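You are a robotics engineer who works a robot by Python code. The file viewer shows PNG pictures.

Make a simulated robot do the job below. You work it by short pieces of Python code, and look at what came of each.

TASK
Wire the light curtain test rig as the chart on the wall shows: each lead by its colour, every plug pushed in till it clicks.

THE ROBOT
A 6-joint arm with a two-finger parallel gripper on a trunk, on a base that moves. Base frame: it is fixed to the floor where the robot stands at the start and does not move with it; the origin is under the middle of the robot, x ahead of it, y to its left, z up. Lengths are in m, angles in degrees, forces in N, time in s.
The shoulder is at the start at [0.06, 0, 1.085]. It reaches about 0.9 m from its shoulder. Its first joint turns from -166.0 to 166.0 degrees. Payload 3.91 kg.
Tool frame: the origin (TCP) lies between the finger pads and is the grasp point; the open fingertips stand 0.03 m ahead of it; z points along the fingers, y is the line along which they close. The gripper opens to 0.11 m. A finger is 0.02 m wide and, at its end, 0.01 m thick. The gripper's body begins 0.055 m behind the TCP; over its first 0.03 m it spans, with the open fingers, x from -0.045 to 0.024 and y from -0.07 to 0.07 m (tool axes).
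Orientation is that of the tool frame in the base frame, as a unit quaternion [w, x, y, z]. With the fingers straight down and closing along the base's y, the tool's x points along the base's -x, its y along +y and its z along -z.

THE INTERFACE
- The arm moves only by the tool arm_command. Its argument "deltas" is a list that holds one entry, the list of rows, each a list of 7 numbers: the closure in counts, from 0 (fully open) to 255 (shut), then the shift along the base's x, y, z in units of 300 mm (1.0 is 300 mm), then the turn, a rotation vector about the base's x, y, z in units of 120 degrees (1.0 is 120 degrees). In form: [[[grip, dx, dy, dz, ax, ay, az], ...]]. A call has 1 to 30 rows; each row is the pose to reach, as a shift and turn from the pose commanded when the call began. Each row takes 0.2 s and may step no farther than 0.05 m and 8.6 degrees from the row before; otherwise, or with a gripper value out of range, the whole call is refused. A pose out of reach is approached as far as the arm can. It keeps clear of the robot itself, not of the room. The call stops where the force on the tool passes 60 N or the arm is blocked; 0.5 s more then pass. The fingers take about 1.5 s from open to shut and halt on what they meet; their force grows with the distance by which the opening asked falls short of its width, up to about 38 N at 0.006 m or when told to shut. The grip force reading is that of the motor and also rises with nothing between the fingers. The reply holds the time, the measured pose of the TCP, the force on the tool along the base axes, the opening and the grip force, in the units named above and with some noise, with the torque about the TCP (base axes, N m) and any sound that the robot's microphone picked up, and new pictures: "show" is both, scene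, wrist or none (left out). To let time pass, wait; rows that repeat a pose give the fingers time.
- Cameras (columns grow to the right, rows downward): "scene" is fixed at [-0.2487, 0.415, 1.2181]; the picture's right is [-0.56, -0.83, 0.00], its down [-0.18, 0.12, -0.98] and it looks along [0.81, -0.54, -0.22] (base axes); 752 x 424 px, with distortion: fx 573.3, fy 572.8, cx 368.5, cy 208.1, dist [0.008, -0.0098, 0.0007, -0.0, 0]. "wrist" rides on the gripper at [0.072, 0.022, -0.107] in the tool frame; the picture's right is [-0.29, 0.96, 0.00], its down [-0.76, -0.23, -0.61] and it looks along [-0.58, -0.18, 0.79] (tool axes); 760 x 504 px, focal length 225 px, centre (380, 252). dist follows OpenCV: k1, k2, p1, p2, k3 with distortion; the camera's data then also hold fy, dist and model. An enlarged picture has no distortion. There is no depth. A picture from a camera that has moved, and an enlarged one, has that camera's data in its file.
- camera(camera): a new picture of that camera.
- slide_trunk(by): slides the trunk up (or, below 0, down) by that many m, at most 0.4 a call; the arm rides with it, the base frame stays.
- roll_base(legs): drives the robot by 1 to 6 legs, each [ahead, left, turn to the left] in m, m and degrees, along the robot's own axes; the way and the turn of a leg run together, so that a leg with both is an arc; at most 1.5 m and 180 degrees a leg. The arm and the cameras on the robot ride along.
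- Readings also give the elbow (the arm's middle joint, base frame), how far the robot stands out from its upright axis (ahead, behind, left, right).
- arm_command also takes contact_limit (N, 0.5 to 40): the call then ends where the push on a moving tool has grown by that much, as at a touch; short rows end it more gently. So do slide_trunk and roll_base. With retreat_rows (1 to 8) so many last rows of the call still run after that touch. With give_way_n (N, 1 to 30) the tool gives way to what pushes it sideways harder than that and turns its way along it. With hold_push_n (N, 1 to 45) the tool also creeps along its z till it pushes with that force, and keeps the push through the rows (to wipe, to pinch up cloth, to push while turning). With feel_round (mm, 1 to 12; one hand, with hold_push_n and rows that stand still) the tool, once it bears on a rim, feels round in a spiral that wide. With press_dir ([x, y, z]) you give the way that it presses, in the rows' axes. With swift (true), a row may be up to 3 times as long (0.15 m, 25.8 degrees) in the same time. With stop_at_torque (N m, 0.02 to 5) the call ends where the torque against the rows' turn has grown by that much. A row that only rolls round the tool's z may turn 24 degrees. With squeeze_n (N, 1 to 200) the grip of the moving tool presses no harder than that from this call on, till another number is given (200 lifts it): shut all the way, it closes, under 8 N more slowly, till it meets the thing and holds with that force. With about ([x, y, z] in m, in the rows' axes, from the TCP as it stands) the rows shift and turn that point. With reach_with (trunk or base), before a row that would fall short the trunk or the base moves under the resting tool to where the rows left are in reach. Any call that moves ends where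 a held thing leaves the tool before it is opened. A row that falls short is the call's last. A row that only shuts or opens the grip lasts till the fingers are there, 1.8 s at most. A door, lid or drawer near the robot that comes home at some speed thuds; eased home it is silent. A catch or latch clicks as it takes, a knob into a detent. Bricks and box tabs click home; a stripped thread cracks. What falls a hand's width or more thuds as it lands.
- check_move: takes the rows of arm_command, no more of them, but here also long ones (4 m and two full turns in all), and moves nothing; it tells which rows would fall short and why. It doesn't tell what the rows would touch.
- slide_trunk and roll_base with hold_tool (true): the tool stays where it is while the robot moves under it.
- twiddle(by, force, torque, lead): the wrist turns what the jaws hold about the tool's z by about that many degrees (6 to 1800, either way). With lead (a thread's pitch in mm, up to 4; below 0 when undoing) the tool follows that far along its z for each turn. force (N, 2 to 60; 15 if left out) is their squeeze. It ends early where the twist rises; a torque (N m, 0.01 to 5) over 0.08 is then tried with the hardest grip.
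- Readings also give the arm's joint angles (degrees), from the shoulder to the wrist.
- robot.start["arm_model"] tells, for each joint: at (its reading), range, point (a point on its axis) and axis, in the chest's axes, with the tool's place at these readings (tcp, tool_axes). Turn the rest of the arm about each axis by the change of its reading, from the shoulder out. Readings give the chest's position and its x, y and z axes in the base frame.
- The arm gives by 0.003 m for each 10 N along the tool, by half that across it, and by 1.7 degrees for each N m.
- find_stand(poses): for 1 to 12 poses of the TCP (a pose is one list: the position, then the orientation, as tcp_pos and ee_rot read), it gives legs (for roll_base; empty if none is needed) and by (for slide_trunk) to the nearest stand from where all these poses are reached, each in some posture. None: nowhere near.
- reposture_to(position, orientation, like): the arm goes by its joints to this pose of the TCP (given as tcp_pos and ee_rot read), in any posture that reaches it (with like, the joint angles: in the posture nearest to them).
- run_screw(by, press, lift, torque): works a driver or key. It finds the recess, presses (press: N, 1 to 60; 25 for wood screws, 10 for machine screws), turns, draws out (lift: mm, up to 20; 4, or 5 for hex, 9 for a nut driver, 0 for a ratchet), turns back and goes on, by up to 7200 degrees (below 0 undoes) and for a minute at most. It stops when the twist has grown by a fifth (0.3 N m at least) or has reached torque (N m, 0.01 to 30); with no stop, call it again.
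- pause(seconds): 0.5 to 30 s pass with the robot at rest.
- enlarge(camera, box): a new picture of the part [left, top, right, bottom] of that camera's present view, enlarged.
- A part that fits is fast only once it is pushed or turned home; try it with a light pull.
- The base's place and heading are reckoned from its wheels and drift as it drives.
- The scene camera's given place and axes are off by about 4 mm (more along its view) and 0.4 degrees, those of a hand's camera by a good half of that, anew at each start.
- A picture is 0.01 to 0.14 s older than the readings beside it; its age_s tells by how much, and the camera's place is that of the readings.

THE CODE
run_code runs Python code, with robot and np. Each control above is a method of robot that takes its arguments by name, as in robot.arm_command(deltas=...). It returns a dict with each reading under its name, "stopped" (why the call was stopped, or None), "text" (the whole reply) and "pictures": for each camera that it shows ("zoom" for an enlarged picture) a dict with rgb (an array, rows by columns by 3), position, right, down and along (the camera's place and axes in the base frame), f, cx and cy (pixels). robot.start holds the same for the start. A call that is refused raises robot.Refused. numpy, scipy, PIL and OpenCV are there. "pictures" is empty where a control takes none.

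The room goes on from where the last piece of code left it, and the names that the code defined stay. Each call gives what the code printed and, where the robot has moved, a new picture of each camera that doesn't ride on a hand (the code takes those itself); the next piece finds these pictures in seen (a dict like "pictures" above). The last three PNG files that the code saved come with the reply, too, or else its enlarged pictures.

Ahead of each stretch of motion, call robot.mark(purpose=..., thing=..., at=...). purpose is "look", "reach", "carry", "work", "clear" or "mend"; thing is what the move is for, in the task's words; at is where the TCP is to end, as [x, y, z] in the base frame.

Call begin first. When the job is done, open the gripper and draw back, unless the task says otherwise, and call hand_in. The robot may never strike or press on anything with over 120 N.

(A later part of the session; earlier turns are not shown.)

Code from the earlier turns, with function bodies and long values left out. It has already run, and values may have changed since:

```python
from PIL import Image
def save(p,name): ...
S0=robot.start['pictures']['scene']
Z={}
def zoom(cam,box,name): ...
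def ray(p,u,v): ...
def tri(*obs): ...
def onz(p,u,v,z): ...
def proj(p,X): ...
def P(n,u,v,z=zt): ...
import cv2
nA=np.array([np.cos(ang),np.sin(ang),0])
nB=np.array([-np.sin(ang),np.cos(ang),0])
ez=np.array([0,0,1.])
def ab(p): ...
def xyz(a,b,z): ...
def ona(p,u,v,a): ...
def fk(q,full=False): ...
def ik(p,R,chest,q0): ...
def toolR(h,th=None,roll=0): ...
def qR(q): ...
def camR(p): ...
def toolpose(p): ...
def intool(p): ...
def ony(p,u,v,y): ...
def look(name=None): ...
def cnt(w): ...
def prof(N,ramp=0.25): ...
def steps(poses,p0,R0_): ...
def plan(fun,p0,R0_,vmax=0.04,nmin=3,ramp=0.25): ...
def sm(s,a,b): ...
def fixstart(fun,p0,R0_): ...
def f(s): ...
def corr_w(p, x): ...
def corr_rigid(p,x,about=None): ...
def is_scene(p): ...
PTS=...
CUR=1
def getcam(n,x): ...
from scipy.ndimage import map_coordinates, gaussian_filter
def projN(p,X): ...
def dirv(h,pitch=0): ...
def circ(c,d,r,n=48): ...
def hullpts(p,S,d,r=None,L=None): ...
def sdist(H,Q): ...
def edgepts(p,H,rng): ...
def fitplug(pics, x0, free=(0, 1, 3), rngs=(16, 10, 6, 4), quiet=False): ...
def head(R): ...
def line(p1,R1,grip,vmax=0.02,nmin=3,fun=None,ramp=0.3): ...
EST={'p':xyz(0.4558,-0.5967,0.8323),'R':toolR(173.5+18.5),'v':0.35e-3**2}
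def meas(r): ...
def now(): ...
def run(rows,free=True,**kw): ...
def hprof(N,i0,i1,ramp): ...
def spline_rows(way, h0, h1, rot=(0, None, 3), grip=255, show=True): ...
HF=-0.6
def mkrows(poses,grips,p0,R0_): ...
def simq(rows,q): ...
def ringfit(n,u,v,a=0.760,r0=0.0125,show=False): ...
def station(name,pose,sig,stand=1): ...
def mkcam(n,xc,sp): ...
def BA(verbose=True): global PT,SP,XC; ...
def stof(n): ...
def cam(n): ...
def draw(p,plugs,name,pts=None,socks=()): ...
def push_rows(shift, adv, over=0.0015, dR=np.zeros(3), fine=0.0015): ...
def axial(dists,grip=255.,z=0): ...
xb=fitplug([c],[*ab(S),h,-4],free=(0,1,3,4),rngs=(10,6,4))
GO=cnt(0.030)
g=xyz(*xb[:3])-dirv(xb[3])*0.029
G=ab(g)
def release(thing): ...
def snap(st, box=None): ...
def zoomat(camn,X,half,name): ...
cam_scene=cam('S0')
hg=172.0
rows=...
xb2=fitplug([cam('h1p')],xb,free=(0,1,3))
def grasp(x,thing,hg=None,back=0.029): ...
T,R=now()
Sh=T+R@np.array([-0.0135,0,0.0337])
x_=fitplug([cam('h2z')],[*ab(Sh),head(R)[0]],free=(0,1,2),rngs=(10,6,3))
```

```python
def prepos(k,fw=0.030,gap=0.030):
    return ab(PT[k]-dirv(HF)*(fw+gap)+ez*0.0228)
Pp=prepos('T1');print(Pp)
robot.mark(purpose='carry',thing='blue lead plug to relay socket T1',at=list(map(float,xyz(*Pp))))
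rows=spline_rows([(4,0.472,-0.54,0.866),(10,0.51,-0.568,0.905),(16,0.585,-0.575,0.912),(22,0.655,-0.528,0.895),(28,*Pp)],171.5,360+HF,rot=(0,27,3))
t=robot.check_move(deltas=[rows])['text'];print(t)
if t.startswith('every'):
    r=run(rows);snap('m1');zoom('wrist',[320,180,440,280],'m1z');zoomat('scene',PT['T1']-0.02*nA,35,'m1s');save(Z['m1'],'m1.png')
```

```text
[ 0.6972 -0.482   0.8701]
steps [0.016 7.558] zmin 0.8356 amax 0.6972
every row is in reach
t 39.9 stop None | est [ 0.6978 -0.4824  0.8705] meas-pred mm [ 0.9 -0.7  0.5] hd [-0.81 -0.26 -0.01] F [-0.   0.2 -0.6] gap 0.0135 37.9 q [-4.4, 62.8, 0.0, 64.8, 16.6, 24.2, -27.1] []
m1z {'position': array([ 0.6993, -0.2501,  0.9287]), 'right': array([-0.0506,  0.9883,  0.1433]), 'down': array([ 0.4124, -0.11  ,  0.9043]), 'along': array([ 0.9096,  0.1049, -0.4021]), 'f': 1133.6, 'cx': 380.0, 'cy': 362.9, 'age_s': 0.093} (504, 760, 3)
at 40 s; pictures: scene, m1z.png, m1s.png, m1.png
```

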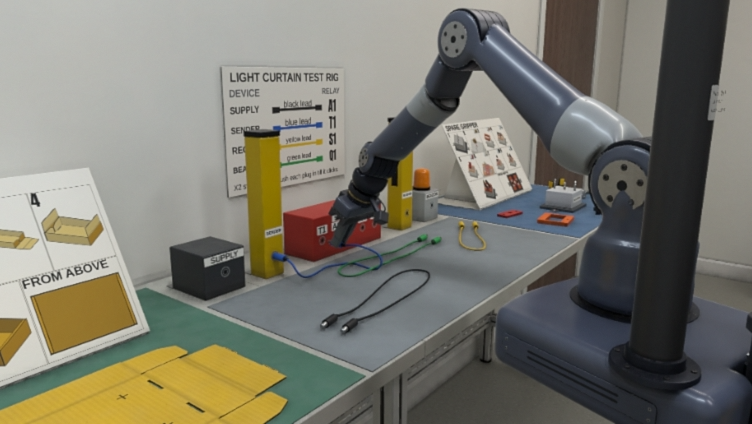

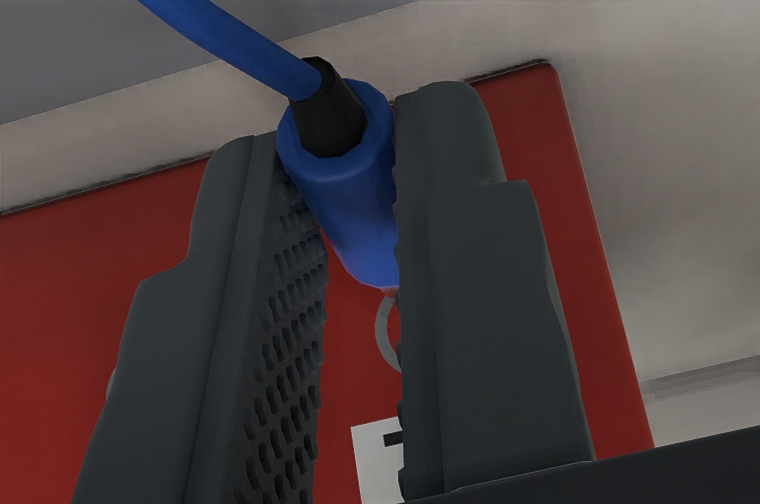

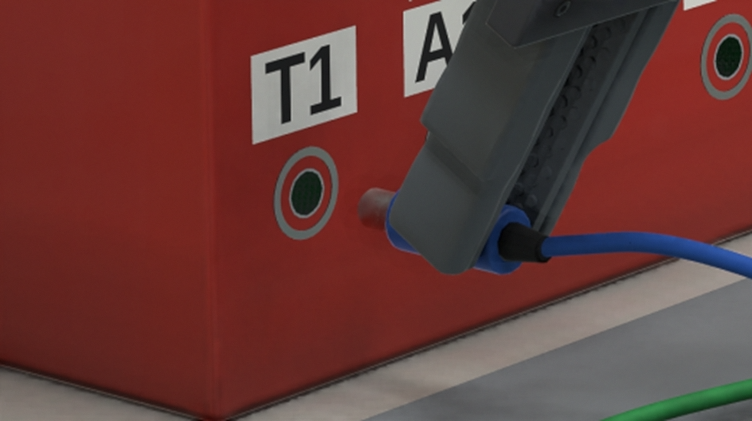

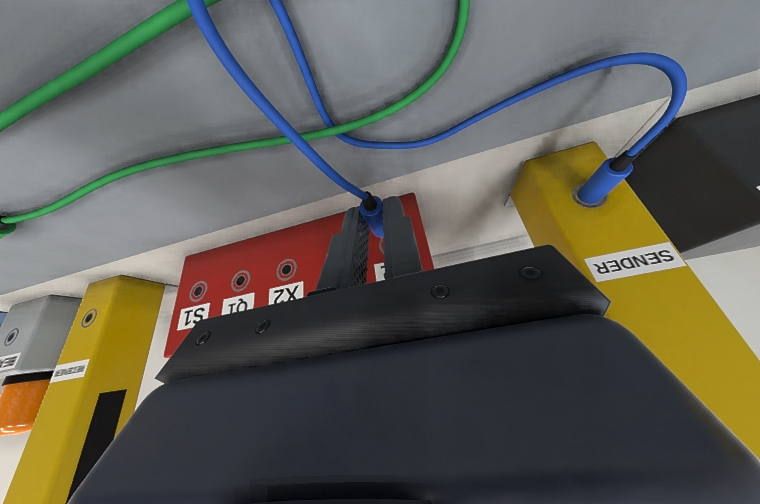

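```python
def ringfind(n,k,R_=0.004):
    p=cam(n);im=np.asarray(p['rgb']).astype(float);d=dirv(HF);best=None
    def samp(X,r_):
        U=projN(p,circ(X,d,r_,36));return np.stack([map_coordinates(im[...,c],[U[:,1],U[:,0]],order=1,mode='nearest') for c in range(3)],1)
    for db in np.arange(-R_,R_+1e-6,0.0005):
        for dz in np.arange(-R_,R_+1e-6,0.0005):
            X=PT[k]+db*nB+dz*ez;a_,b_,c_=samp(X,0.0096),samp(X,0.0114),samp(X,0.0076)
            sc=np.mean(np.minimum(np.linalg.norm(a_-b_,axis=1),np.linalg.norm(a_-c_,axis=1)))
            if best is None or sc>best[0]: best=(sc,X)
    u,v=proj(p,best[1]);return ringfit(n,round(u,1),round(v,1),a=ab(PT[k])[0],r0=0.0105)
def addrings(st,ks,R_=0.004):
    for k in ks:
        n=st+k;zoomat('wrist',PT[k],60,n);PTS[k].append(ringfind(n,k,R_))
def held(st,guess=(-0.0135,0,0.034),k=None,free=(0,1,2)):
    T,R=SP[st];Sh=T+R@np.array(guess);pics=[cam(st+'z'),cam(st+'s')]
    x=fitplug(pics,[*ab(Sh),head(R)[0],head(R)[1]],free=(0,1,2),rngs=(10,6,4,3))
    x2=fitplug(pics,x,free=(0,1,2,3,4),rngs=(4,3));print('in tool',R.T@(xyz(*x[:3])-T))
    pl=[(xyz(*x[:3]),dirv(x[3],x[4]))]
    draw(pics[0],pl,'o1',socks=[k]);draw(pics[1],pl,'o2',socks=[k])
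    D=PT[k]-xyz(*x[:3]);adv=D@dirv(HF);print('adv',adv,'shift mm',ab(D-adv*dirv(HF))*1e3)
    return x,x2
addrings('m1',['X2','Q1','S1','rec']);BA();cam_scene=cam('S0')
xh,xh2=held('m1',(-0.0145,0,0.035),'T1')
```

```text
m1X2 uv [376.2 254.9] from (np.float64(375.5), np.float64(253.7)) r 10.43 res 0.11 90
m1Q1 uv [376.9 253.8] from (np.float64(379.1), np.float64(254.1)) r 10.44 res 0.24 90
m1S1 uv [374.8 256.3] from (np.float64(377.3), np.float64(256.0)) r 10.45 res 0.05 90
m1rec uv [374.1 255.3] from (np.float64(374.4), np.float64(254.2)) r 10.65 res 0.35 90
wrist [-4.3799  1.035   1.7494] [-0.0986  0.025  -0.1785] sd [0.4277 0.2634 1.1264]
scene [-1.6235 -1.2122  1.3392] [ 0.0092  0.2211 -0.393 ]
pad [-0.1324  1.0748 -2.0862] odo [-0.0008 -0.002  -0.003   0.      0.      0.    ]
max res 1.5 rms 0.3
w0 [ 0.1608 -0.4139  1.1334] [-18.68 -30.    -0.01]
w1 [ 0.1589 -0.7359  1.1323] [-18.64 -29.96   0.09]
g1 [ 0.4583 -0.5967  0.887 ] [172.97   0.02   0.07]
g2 [ 0.4558 -0.5967  0.8323] [173.5  -0.    0. ]
i1 [ 0.7014 -0.3344  0.8699] [-0.74  0.   -0.23]
h1 [ 0.4658 -0.5344  0.8722] [172.16  -0.01   0.1 ]
h2 [ 0.4686 -0.5339  0.8323] [171.49  -0.06   0.03]
m1 [ 0.6979 -0.4824  0.8704] [-0.71 -0.13  0.05]
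snd [ 0.7589 -0.3331  0.8473] [1.  0.6 1.2]
sup [ 0.7602 -0.2035  0.8474] [1.  0.9 1.2]
T1 [ 0.7574 -0.4829  0.8473] [1.2 0.5 1.2]
A1 [ 0.7569 -0.5327  0.8473] [1.3 0.6 1.2]
X2 [ 0.7563 -0.5825  0.8473] [1.3 0.7 1.1]
Q1 [ 0.7559 -0.6325  0.8473] [1.4 0.9 1.1]
S1 [ 0.7554 -0.6825  0.8472] [1.6 1.2 1.2]
rec [ 0.7539 -0.8322  0.8473] [2.  2.  1.2]
bea [ 0.7526 -0.9622  0.8473] [2.5 2.8 1.2]
face heading -0.5721023045408342
plug [ 0.7279 -0.4825  0.8472 -0.7113 -0.1323  0.0075  0.03  ] med res 0.57 106
plug [ 0.728  -0.4828  0.8472 -1.3566  0.1011  0.0075  0.03  ] med res 0.47 101
in tool [-0.0145  0.0002  0.0351]
adv 0.029488021915821457 shift mm [-0.0001 -0.0141  0.067 ]
at 40 s; pictures: m1rec.png, o1.png, o2.png
```

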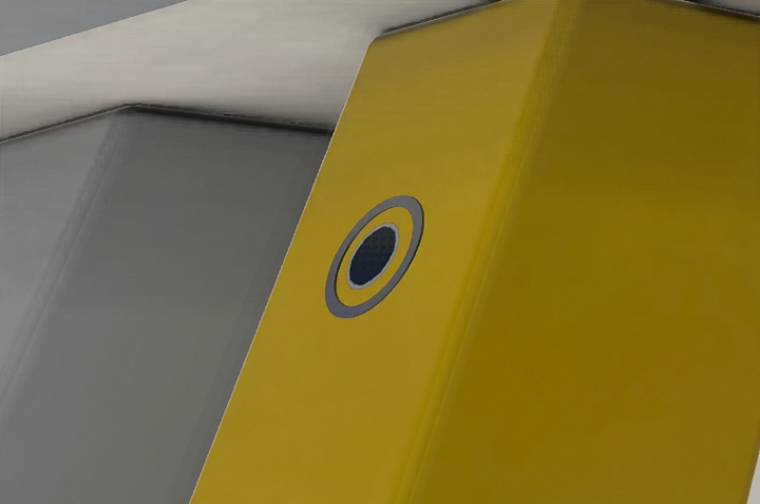

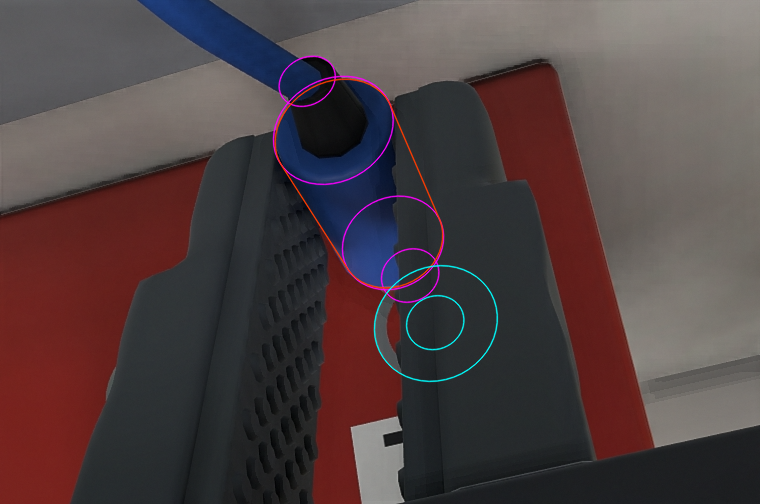

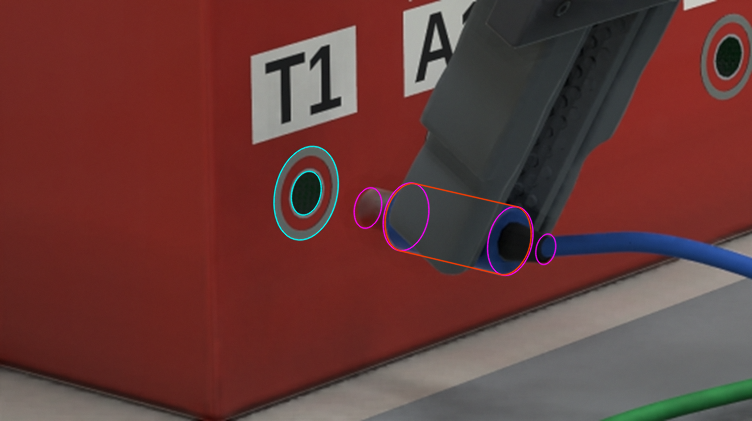

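```python
def insert(st,k,x,thing,extra=np.zeros(3),dR=np.zeros(3)):
    d=dirv(HF);D=PT[k]+extra-xyz(*x[:3]);adv=D@d;shift=D-adv*d
    EST['p'],EST['R']=SP[st][0].copy(),SP[st][1].copy()
    robot.mark(purpose='work',thing='push '+thing+' till it clicks',at=list(map(float,EST['p']+D)))
    rows=push_rows(shift,adv,over=0.0055,dR=dR,fine=0.0021);rows.append(rows[-1])
    r=run(rows,free=False,contact_limit=22)
    if r['stopped'] is None and 'snap' in r['text']:
        robot.mark(purpose='work',thing='light pull on '+thing,at=list(map(float,EST['p']-0.0066*d)))
        r2=run(axial([-0.0035,-0.0066,-0.0066,-0.0066]),free=False)
    zoom('wrist',[320,180,440,280],'post_w');zoomat('scene',PT[k]-0.02*nA,35,'post_s')
    return r
r=insert('m1','T1',xh,'blue plug into relay T1')
```

```text
t 42.9 stop None | est [ 0.7328 -0.4827  0.8705] meas-pred mm [-5.1 -0.3  0.6] hd [-0.9  -0.8   0.02] F [-9.5 -0.7  1.3] gap 0.0135 37.6 q [-5.1, 66.7, 0.0, 55.8, 12.7, 29.4, -22.3] ['heard: snap']
t 43.8 stop None | est [ 0.7262 -0.4827  0.8705] meas-pred mm [ 1.1 -1.1 -0.2] hd [-0.62  0.16 -0.09] F [ 4.2 -1.9 -0.2] gap 0.0135 38.3 q [-5.1, 66.3, 0.0, 57.1, 13.9, 27.7, -23.7] []
post_w {'position': array([ 0.726 , -0.2436,  0.9263]), 'right': array([-0.0544,  0.9883,  0.1427]), 'down': array([ 0.4048, -0.1089,  0.9079]), 'along': array([ 0.9128,  0.1071, -0.3941]), 'f': 1133.6, 'cx': 380.0, 'cy': 362.9, 'age_s': 0.1} (504, 760, 3)
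at 44 s; pictures: scene, post_w.png, post_s.png
```

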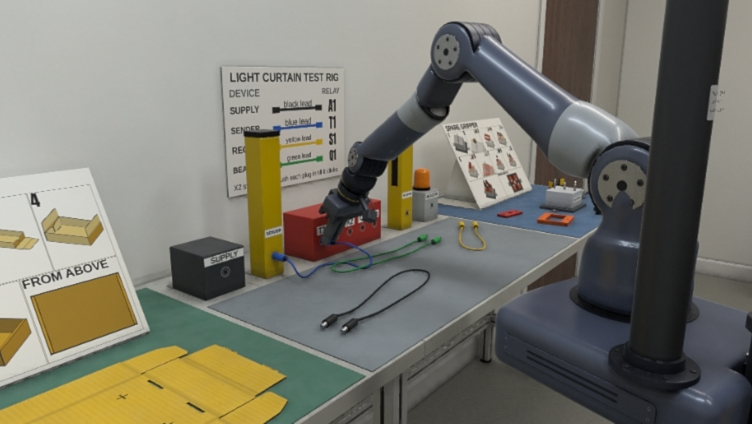

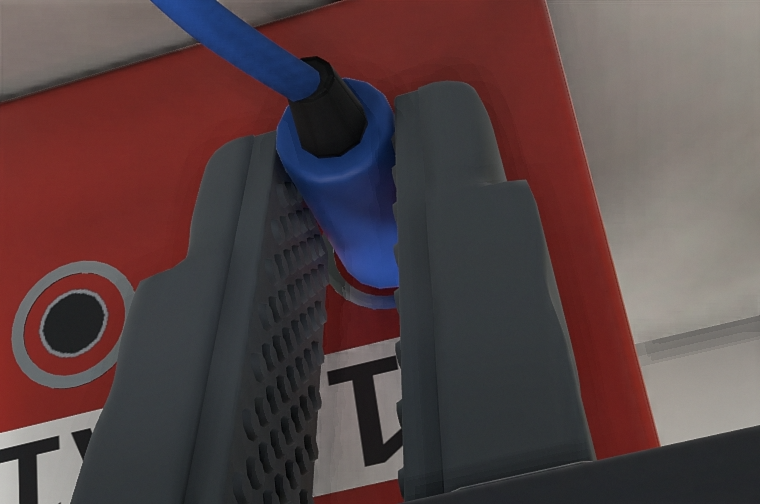

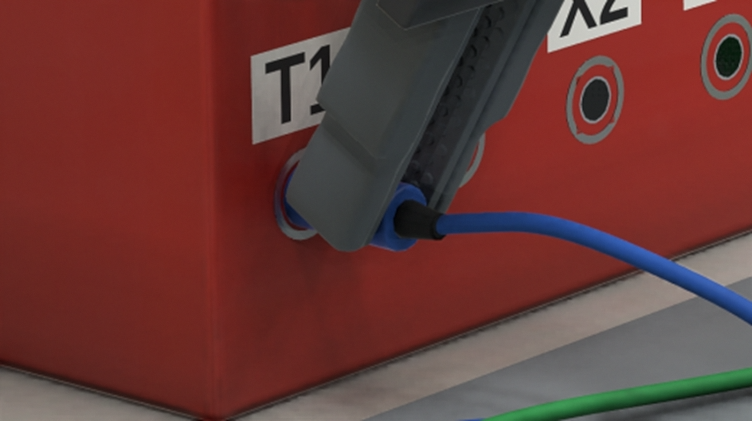

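```python
def topview(name='top',box=[200,200,520,380],z=0.805):
    r=robot.enlarge(camera='scene',box=box);Z['big']=r['pictures']['zoom'];save(Z['big'],'big.png');b=cam('big')
    aa=np.linspace(0.85,0.3,550); bb=np.linspace(-0.05,-1.1,1050);A_,B_=np.meshgrid(aa,bb,indexing='ij')
    U=projN(b,(A_[...,None]*nA+B_[...,None]*nB+z*ez).reshape(-1,3)).reshape(550,1050,2).astype(np.float32)
    Image.fromarray(cv2.remap(np.asarray(b['rgb']),U[...,0],U[...,1],cv2.INTER_LINEAR)).save(name+'.png')
topview(box=[270,205,500,340])
zoom('scene',[308,303,378,343],'kk')
c=cam('kk')
xs=[]
for tip,h in ((PT['k1tip'],101),(PT['k2tip'],101)):
    S=onz(c,*proj(c,tip),0.8097)-dirv(h)*0.012
    xs.append(fitplug([c],[*ab(S),h],free=(0,1,3),rngs=(10,6,4)))
draw(c,[(xyz(*x[:3]),dirv(x[3])) for x in xs],'o1')
import os
for n in ('kk',): os.remove(n+'.png')
```

```text
kk {'position': array([-0.2487,  0.415 ,  1.2181]), 'right': array([-0.5553, -0.8317,  0.    ]), 'down': array([-0.1837,  0.1227, -0.9753]), 'along': array([ 0.8111, -0.5416, -0.2209]), 'f': 6036.0, 'cx': 644.2, 'cy': -999.7, 'age_s': 0.085} (421, 752, 3)
plug [ 0.5005 -0.2025  0.8097 99.7666  0.      0.0075  0.03  ] med res 0.52 81
plug [ 0.4612 -0.2093  0.8097 99.9777  0.      0.0075  0.03  ] med res 0.51 78
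at 44 s; pictures: big.png, top.png, o1.png
```

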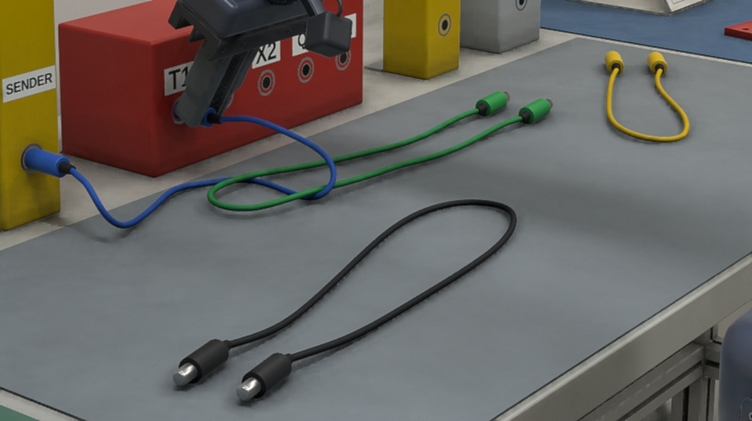

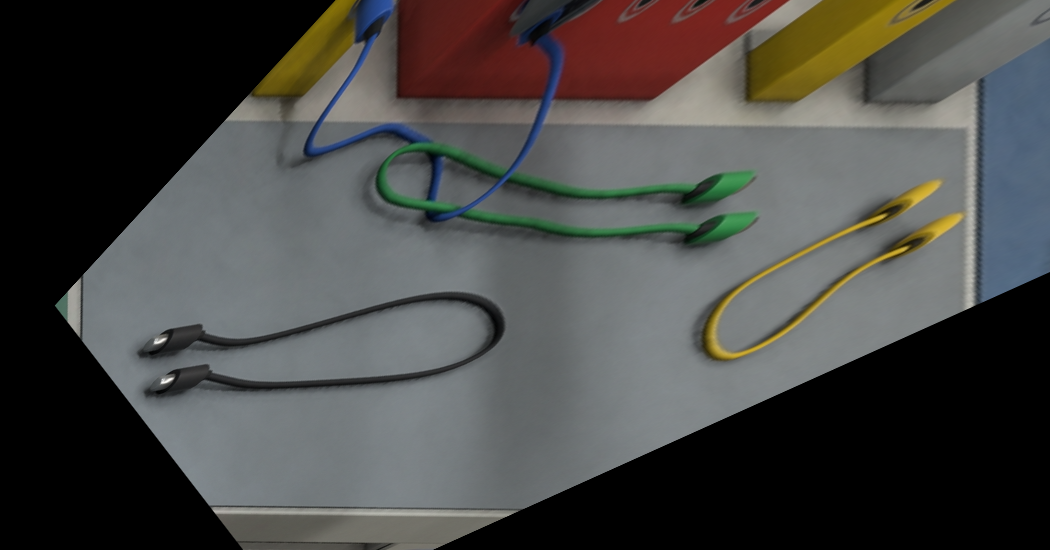

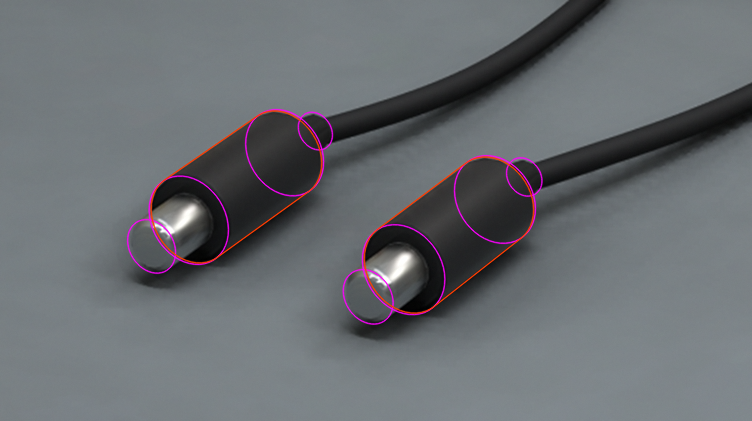

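```python
def gpos(x,back=0.029): return ab(xyz(*x[:3])-dirv(x[3])*back)
def measure_plug(st,x,extra=()):
    snap(st);zoomat('wrist',xyz(*x[:3])-dirv(x[3])*0.015,60,st+'p')
    y=fitplug([cam(st+'p')],x,free=(0,1,3),rngs=(20,12,8,5,3));y2=fitplug([cam(st+'p')],y,free=(0,1,2,3,4),rngs=(4,3))
    draw(cam(st+'p'),[(xyz(*y[:3]),dirv(y[3]))],'o1');save(Z[st],'o0.png')
    return y
xk1,xk2=xs;G=gpos(xk1)
release('blue plug in T1')
robot.mark(purpose='reach',thing='black lead plug',at=list(map(float,xyz(G[0],G[1],0.832))))
rows=spline_rows([(3,0.717,-0.482,0.895),(9,0.63,-0.39,0.925),(18,G[0],G[1],0.872)],HF,xk1[3],rot=(1,18,3),grip=GO)
t=robot.check_move(deltas=[rows])['text'];print(t)
if t.startswith('every'):
    r=run(rows);y=measure_plug('n1',xk1)
```

```text
t 45.2 stop None | est [ 0.7267 -0.4827  0.8705] meas-pred mm [ 1.2 -0.1 -0. ] hd [-0.71 -0.01 -0.13] F [ 0.1  0.1 -0. ] gap 0.0302 0.1 q [-5.1, 66.4, 0.0, 57.0, 13.7, 27.9, -23.5] []
steps [0.032 6.76 ] zmin 0.872 amax 0.7258
every row is in reach
t 49.3 stop None | est [ 0.5047 -0.2296  0.8718] meas-pred mm [-1.1  2.3 -0.3] hd [100.1   -0.14   0.09] F [ 0.1 -0.7  0.3] gap 0.0302 0.1 q [-20.3, 53.4, 0.0, 86.6, 38.6, 52.0, -126.0] []
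plug [ 0.5018 -0.2041  0.8097 99.082   0.      0.0075  0.03  ] med res 0.57 60
plug [  0.5018  -0.2004   0.8072 100.4086   4.1425   0.0075   0.03  ] med res 0.36 81
at 49 s; pictures: scene, n1p.png, o1.png, o0.png
```

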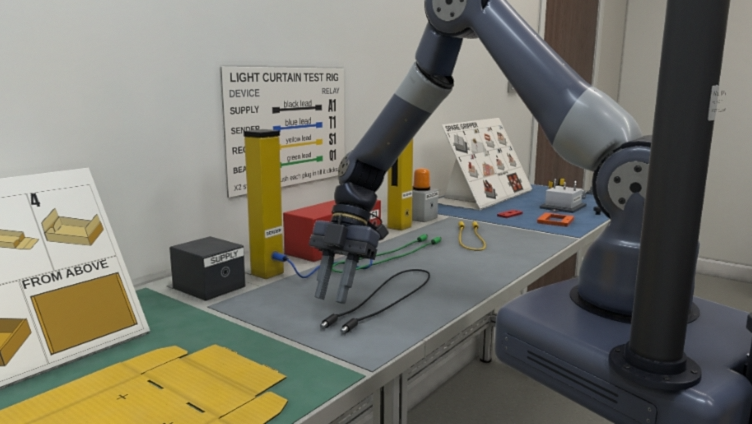

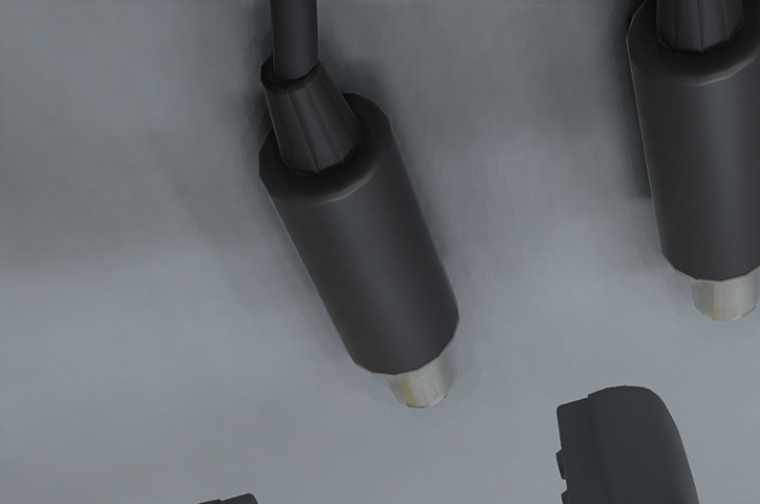

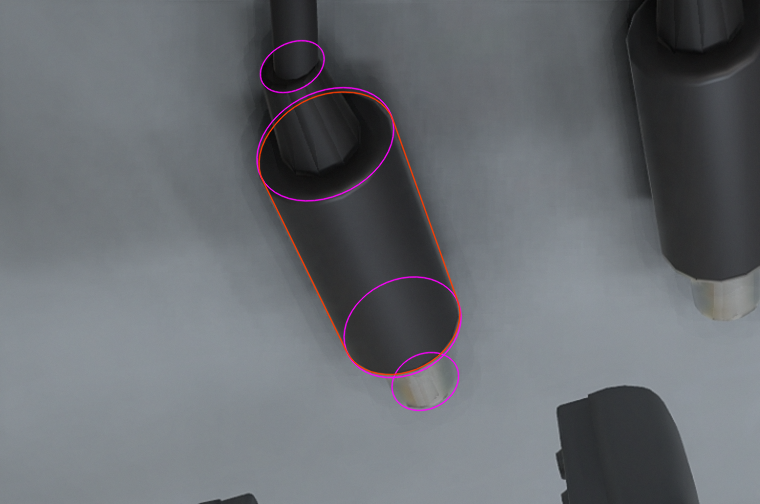

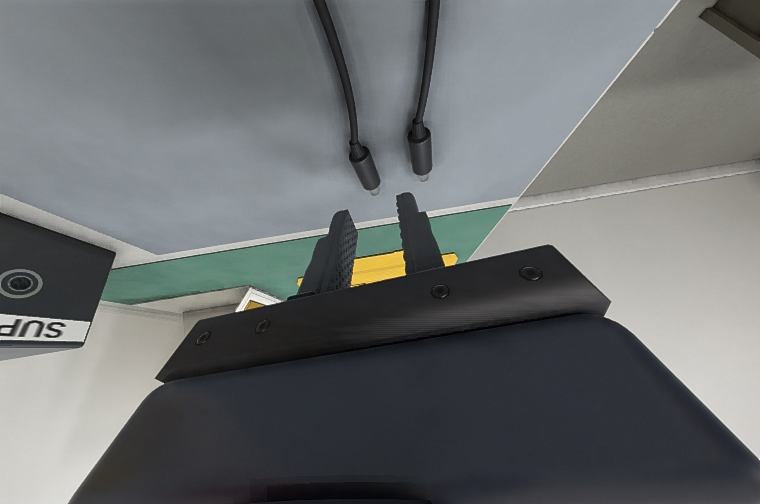

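```python
y[3]=99.7
r=grasp(y,'black lead plug',back=0.028)
if 0.0125<r['finger_gap']<0.0155:
    Pp=prepos('A1',fw=0.029)
    robot.mark(purpose='carry',thing='black lead plug to relay socket A1',at=list(map(float,xyz(*Pp))))
    rows=spline_rows([(3,0.511,-0.233,0.862),(8,0.575,-0.275,0.915),(13,0.645,-0.40,0.925),(17,0.675,-0.505,0.903),(21,*Pp)],99.7,HF,rot=(1,19,3))
    t=robot.check_move(deltas=[rows])['text'];print(t)
    if t.startswith('every'):
        r=run(rows);snap('n2');zoom('wrist',[320,180,440,280],'n2z');zoomat('scene',PT['A1']-0.02*nA,35,'n2s');save(Z['n2'],'n2.png')
```

```text
t 51.0 stop None | est [ 0.5059 -0.232   0.8323] meas-pred mm [-1.6 -0.7  0. ] hd [99.67  0.06  0.16] F [ 0.1 -0.1  0. ] gap 0.0136 38.0 q [-19.8, 58.5, 0.0, 85.6, 41.0, 48.9, -129.6] []
steps [0.031 6.322] zmin 0.8369 amax 0.6979
every row is in reach
t 55.7 stop None | est [ 0.6982 -0.5324  0.8695] meas-pred mm [ 0.5 -0.5 -0.9] hd [-0.28 -0.17 -0.07] F [-0.7  0.  -0.2] gap 0.0136 38.1 q [0.6, 64.8, 0.0, 60.5, 20.3, 27.6, -34.8] []
n2z {'position': array([ 0.7149, -0.2991,  0.9257]), 'right': array([-0.0593,  0.988 ,  0.1427]), 'down': array([ 0.4104, -0.1062,  0.9057]), 'along': array([ 0.91  ,  0.1123, -0.3992]), 'f': 1133.6, 'cx': 380.0, 'cy': 362.9, 'age_s': 0.103} (504, 760, 3)
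at 56 s; pictures: scene, n2z.png, n2s.png, n2.png
```

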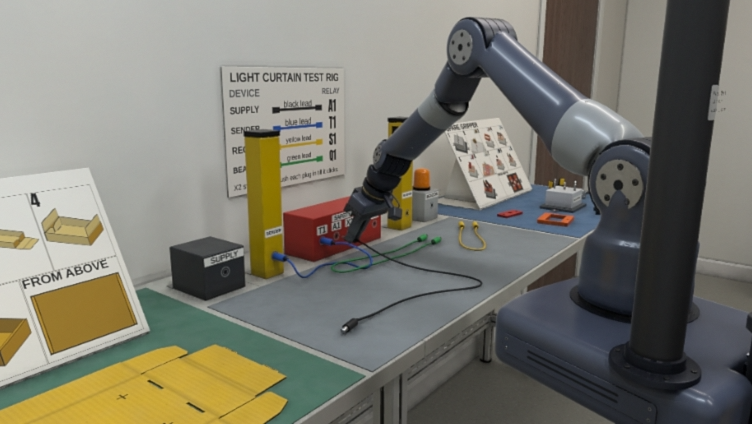

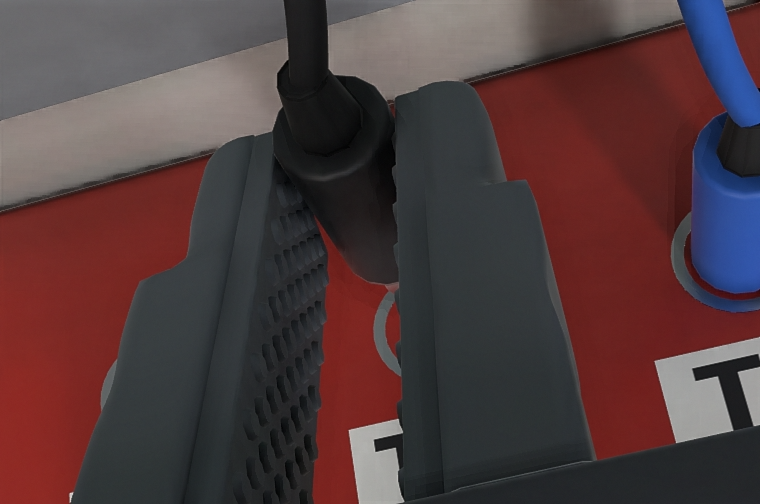

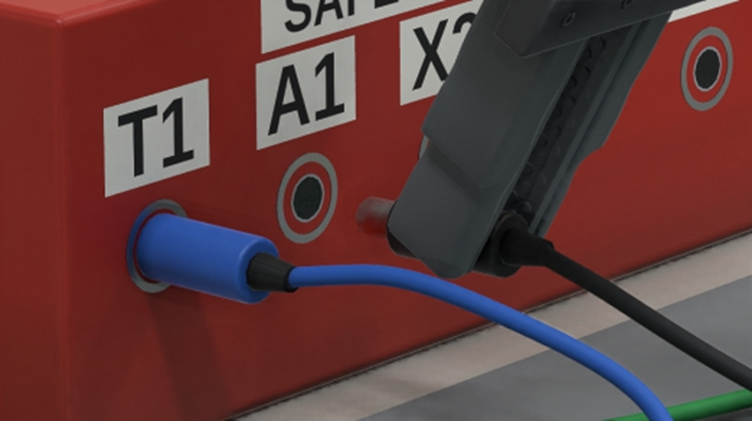

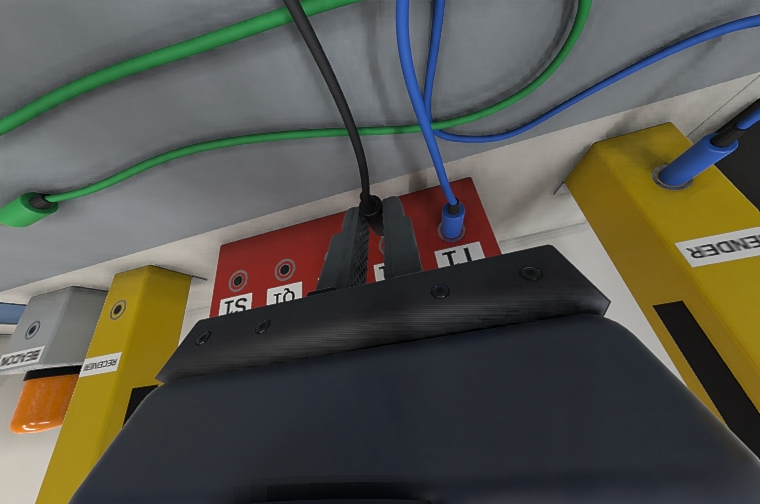

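```python
addrings('n2',['Q1','S1','rec','bea']);BA(False);cam_scene=cam('S0');print(ab(SP['n2'][0]),head(SP['n2'][1]),ab(PT['A1']))
xh,xh2=held('n2',(-0.0135,0,0.0345),'A1')
```

```text
n2Q1 uv [378.3 249.4] from (np.float64(379.3), np.float64(251.9)) r 10.53 res 0.13 90
n2S1 uv [373.9 250.5] from (np.float64(374.6), np.float64(250.6)) r 10.56 res 0.22 90
n2rec uv [366.9 249.2] from (np.float64(365.7), np.float64(249.1)) r 10.8 res 0.45 87
n2bea uv [213.4 249.2] from (np.float64(216.4), np.float64(247.8)) r 10.27 res 0.43 31
[ 0.6986 -0.5324  0.8694] (np.float64(-0.3559986149732394), np.float64(-0.08077235457069629), np.float64(-0.0937406471612482)) [ 0.7565 -0.5327  0.8473]
plug [ 0.7268 -0.5322  0.8469 -0.356  -0.0808  0.0075  0.03  ] med res 0.67 94
plug [ 0.7266 -0.5318  0.8469  0.4536 -0.3427  0.0075  0.03  ] med res 0.47 96
in tool [-0.0132  0.0005  0.0336]
adv 0.029741314879709376 shift mm [-0.0021 -0.2053  0.4013]
at 56 s; pictures: n2bea.png, o1.png, o2.png
```

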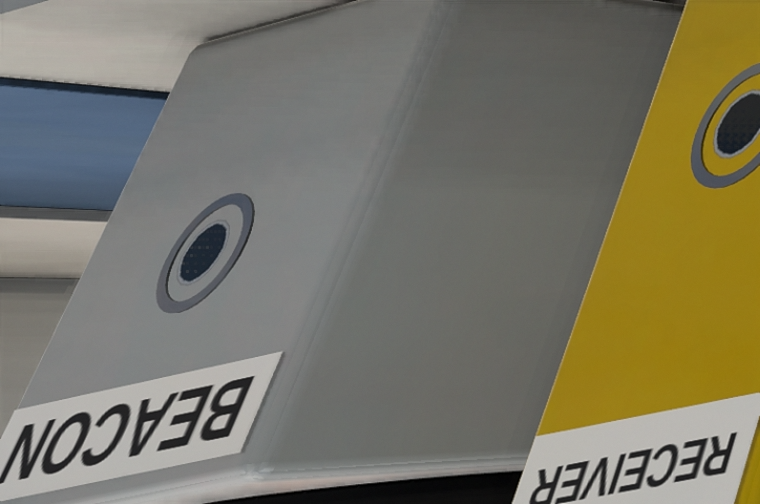

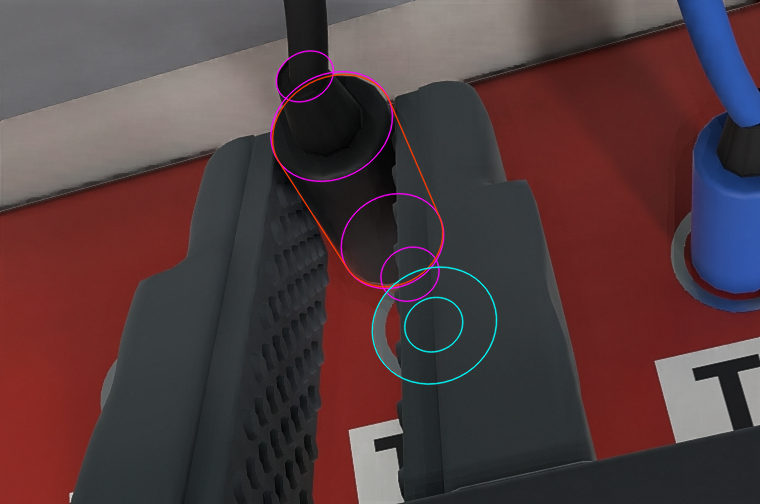

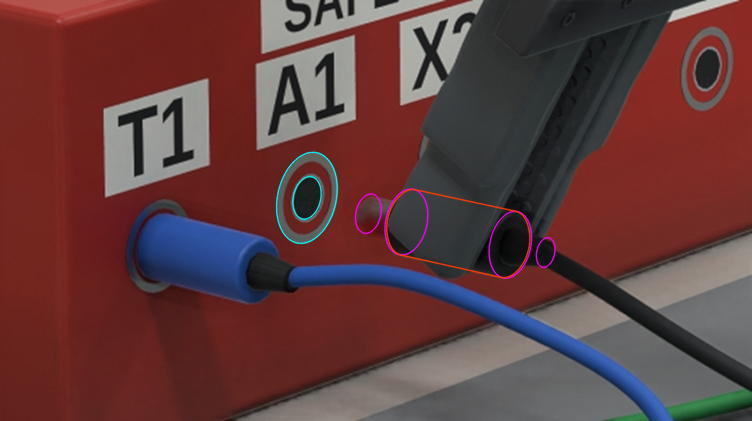

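```python
PTS['bea'][-1]=ringfit('n2bea',204,252,a=0.7526,r0=0.0105)
BA();cam_scene=cam('S0')
xh,xh2=held('n2',(-0.0135,0,0.0345),'A1')
D=PT['A1']-xyz(*xh[:3]);sh=D-(D@dirv(HF))*dirv(HF)
if np.linalg.norm(sh)<0.0012: r=insert('n2','A1',xh,'black plug into relay A1')
```

```text
n2bea uv [204.9 252.2] from (204, 252) r 10.87 res 0.38 86
wrist [-4.3644  1.0632  1.9237] [-0.09    0.018  -0.1731] sd [0.4243 0.254  1.108 ]
scene [-0.7609 -0.488   1.4632] [ 0.0171  0.2335 -0.4498]
pad [-0.132   1.0764 -1.9204] odo [-0.0007 -0.0018 -0.0033  0.      0.      0.    ]
max res 1.5 rms 0.31
w0 [ 0.1608 -0.4137  1.1335] [-18.7  -30.    -0.01]
w1 [ 0.1588 -0.7358  1.1323] [-18.63 -29.96   0.1 ]
g1 [ 0.4583 -0.5967  0.887 ] [172.97   0.02   0.07]
g2 [ 0.4558 -0.5967  0.8323] [173.5   0.   -0. ]
i1 [ 0.7013 -0.3345  0.87  ] [-0.8   0.   -0.22]
h1 [ 0.4658 -0.5344  0.8722] [172.16  -0.01   0.1 ]
h2 [ 0.4686 -0.5339  0.8323] [171.49  -0.06   0.03]
m1 [ 0.6977 -0.4823  0.8704] [-0.79 -0.13  0.06]
n1 [ 0.5047 -0.2296  0.8718] [99.94 -0.07  0.04]
n2 [ 0.6985 -0.5324  0.8694] [-0.31 -0.08 -0.06]
snd [ 0.7588 -0.3332  0.8472] [1.  0.6 1.1]
sup [ 0.7602 -0.2036  0.8473] [0.9 0.9 1.1]
T1 [ 0.757  -0.4828  0.8472] [1.  0.4 1.1]
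A1 [ 0.7565 -0.5326  0.8473] [1.1 0.5 1.1]
X2 [ 0.7559 -0.5824  0.8472] [1.  0.5 1.1]
Q1 [ 0.7553 -0.6322  0.8473] [1.2 0.6 1.1]
S1 [ 0.7548 -0.6822  0.8472] [1.3 0.8 1.1]
rec [ 0.7531 -0.8318  0.8473] [1.7 1.5 1.1]
bea [ 0.7515 -0.9617  0.8473] [2.  2.3 1.1]
face heading -0.6559568402997324
plug [ 0.7269 -0.5322  0.8468 -0.3143 -0.0804  0.0075  0.03  ] med res 0.73 94
plug [ 0.7267 -0.5318  0.8468  0.5717 -0.4188  0.0075  0.03  ] med res 0.54 99
in tool [-0.0133  0.0004  0.0338]
adv 0.029619425845030734 shift mm [-0.0011 -0.1042  0.4411]
t 58.6 stop None | est [ 0.7336 -0.5329  0.8699] meas-pred mm [-5.2 -0.6  1.1] hd [-0.85 -0.85 -0.02] F [-12.2   0.7   2.8] gap 0.0136 38.5 q [-0.5, 68.9, 0.0, 51.1, 15.5, 32.9, -28.4] ['heard: snap']
t 59.5 stop None | est [ 0.727  -0.5328  0.8699] meas-pred mm [ 1.9 -0.8  0.5] hd [-0.74 -0.12 -0.2 ] F [ 2.3  0.1 -0.5] gap 0.0136 37.9 q [-0.4, 68.4, 0.0, 52.4, 16.6, 31.4, -29.7] []
post_w {'position': array([ 0.7438, -0.2887,  0.9268]), 'right': array([-0.0524,  0.9887,  0.1404]), 'down': array([ 0.4084, -0.1071,  0.9065]), 'along': array([ 0.9113,  0.1048, -0.3982]), 'f': 1133.6, 'cx': 380.0, 'cy': 362.9, 'age_s': 0.092} (504, 760, 3)
at 60 s; pictures: scene, o2.png, post_w.png, post_s.png
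```

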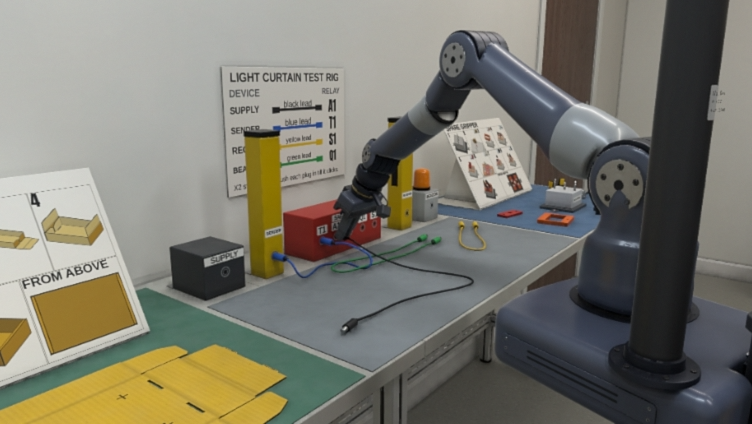

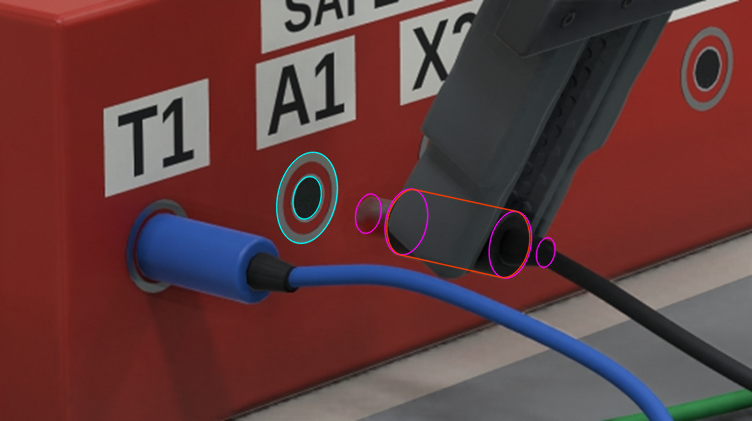

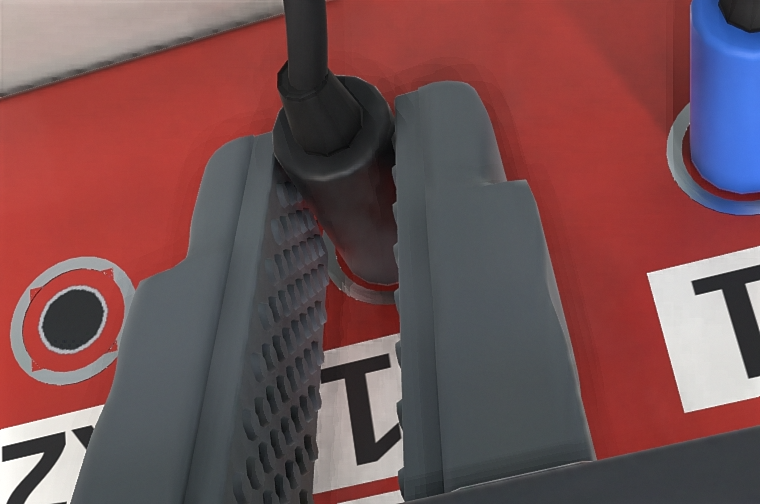

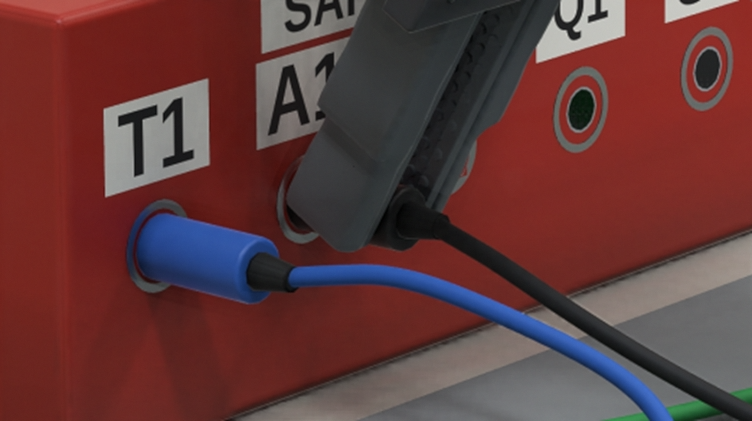

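```python
def scene_plug(x,name='sp'):
    zoomat('scene',xyz(*x[:3])-dirv(x[3])*0.015,32,name)
    y=fitplug([cam(name)],x,free=(0,1,3),rngs=(16,10,6,4));draw(cam(name),[(xyz(*y[:3]),dirv(y[3]))],'o2');return y
xk2b=scene_plug(xk2)
if np.linalg.norm(xk2b[:2]-xk2[:2])<0.004:
    G=gpos(xk2b)
    release('black plug in A1')
    robot.mark(purpose='reach',thing='second black lead plug',at=list(map(float,xyz(G[0],G[1],0.832))))
    rows=spline_rows([(3,0.718,-0.532,0.896),(10,0.605,-0.415,0.925),(19,G[0],G[1],0.872)],HF,xk2b[3],rot=(1,19,3),grip=GO)
    t=robot.check_move(deltas=[rows])['text'];print(t)
    if t.startswith('every'):
        r=run(rows);y=measure_plug('p1',xk2b)
```

```text
plug [  0.4617  -0.2094   0.8097 100.3731   0.       0.0075   0.03  ] med res 0.55 76
t 60.1 stop None | est [ 0.7269 -0.5333  0.8702] meas-pred mm [-0.3 -1.1  0.8] hd [-0.79 -0.14 -0.18] F [ 1.5  0.3 -0.1] gap 0.0292 0.1 q [-0.3, 68.3, 0.0, 52.6, 16.7, 31.4, -29.8] []
steps [0.035 6.362] zmin 0.872 amax 0.7262
every row is in reach
t 64.4 stop None | est [ 0.4666 -0.2379  0.8729] meas-pred mm [-0.5  0.   1.4] hd [100.45  -0.01   0.1 ] F [-0.9 -0.1  0.2] gap 0.0292 0.0 q [-19.2, 50.0, 0.0, 94.5, 40.7, 49.2, -130.8] []
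plug [ 0.4622 -0.2109  0.8097 99.7837  0.      0.0075  0.03  ] med res 0.47 59
plug [  0.4622  -0.2069   0.8068 101.0667   4.1097   0.0075   0.03  ] med res 0.36 81
at 64 s; pictures: scene, p1p.png, o1.png, o0.png
```

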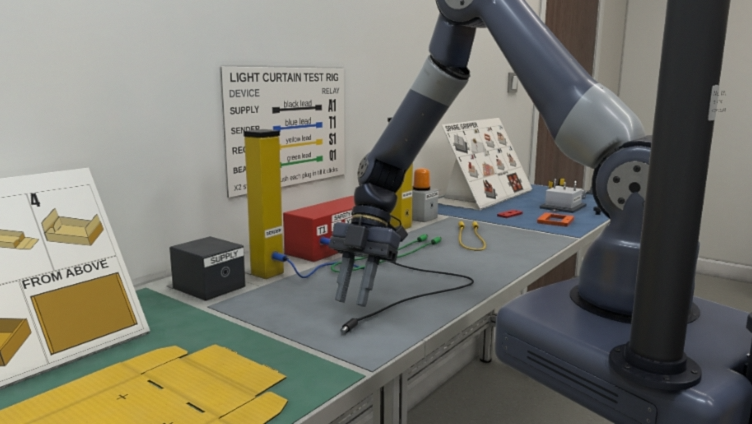

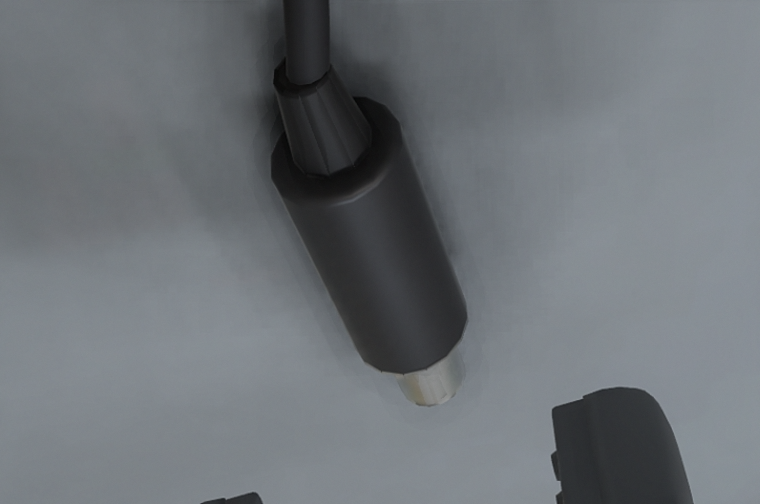

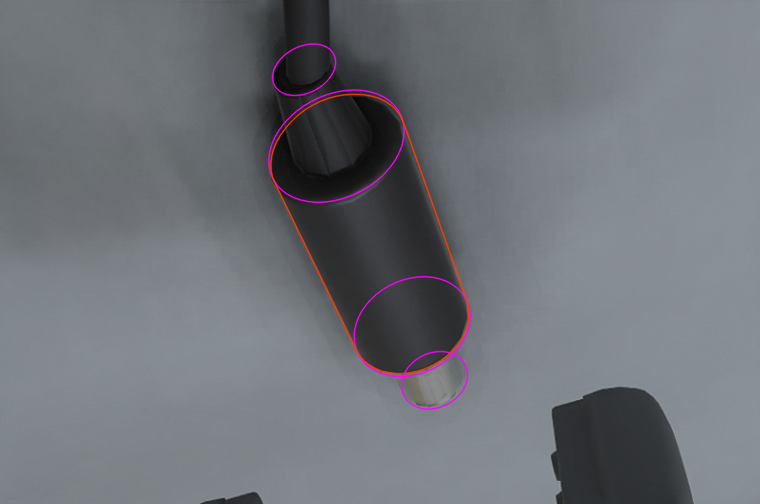

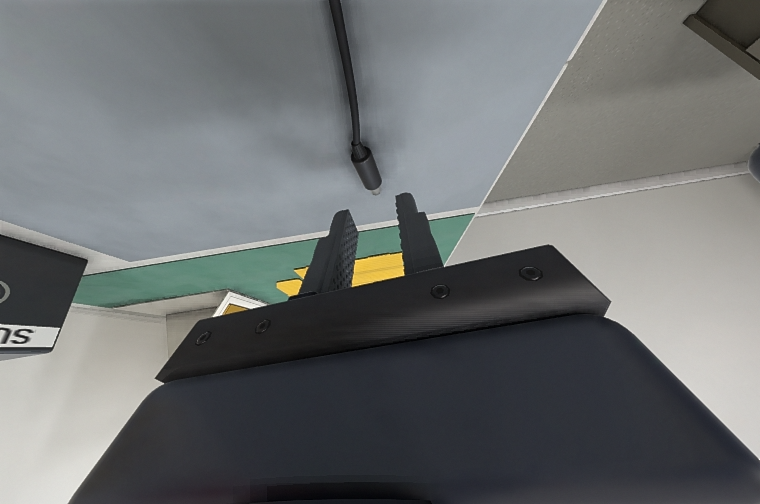

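```python
y[3]=100.2;y[2]+=0.0004
r=grasp(y,'second black lead plug',back=0.028)
if 0.0125<r['finger_gap']<0.0155:
    Pp=prepos('sup',fw=0.0285)
    robot.mark(purpose='carry',thing='black lead plug to the SUPPLY socket',at=list(map(float,xyz(*Pp))))
    rows=spline_rows([(3,0.472,-0.234,0.856),(9,0.565,-0.205,0.888),(17,*Pp)],100.2,HF,rot=(0,16,3))
    t=robot.check_move(deltas=[rows])['text'];print(t)
    if t.startswith('every'):
        r=run(rows);snap('p2');zoom('wrist',[320,180,440,280],'p2z');zoomat('scene',PT['sup']-0.02*nA,35,'p2s');save(Z['p2'],'p2.png')
```

```text
t 66.3 stop None | est [ 0.4673 -0.2384  0.8324] meas-pred mm [ 0.2  0.3 -0.7] hd [99.87  0.13  0.23] F [ 0.  -0.   0.2] gap 0.0138 38.5 q [-19.1, 55.9, 0.0, 93.4, 43.8, 45.5, -134.9] []
steps [0.024 7.259] zmin 0.8362 amax 0.7017
every row is in reach
t 70.3 stop None | est [ 0.7018 -0.2015  0.8695] meas-pred mm [ 0.   2.3 -1.1] hd [-0.65  0.11 -0.28] F [-0.1 -0.2  0.4] gap 0.0138 37.6 q [-33.4, 63.5, 0.0, 63.5, -18.7, 24.9, 30.3] []
p2z {'position': array([0.6128, 0.0181, 0.9254]), 'right': array([-0.0547,  0.9884,  0.1417]), 'down': array([ 0.4052, -0.1077,  0.9078]), 'along': array([ 0.9125,  0.1071, -0.3946]), 'f': 1133.6, 'cx': 380.0, 'cy': 362.9, 'age_s': 0.11} (504, 760, 3)
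at 70 s; pictures: scene, p2z.png, p2s.png, p2.png
```

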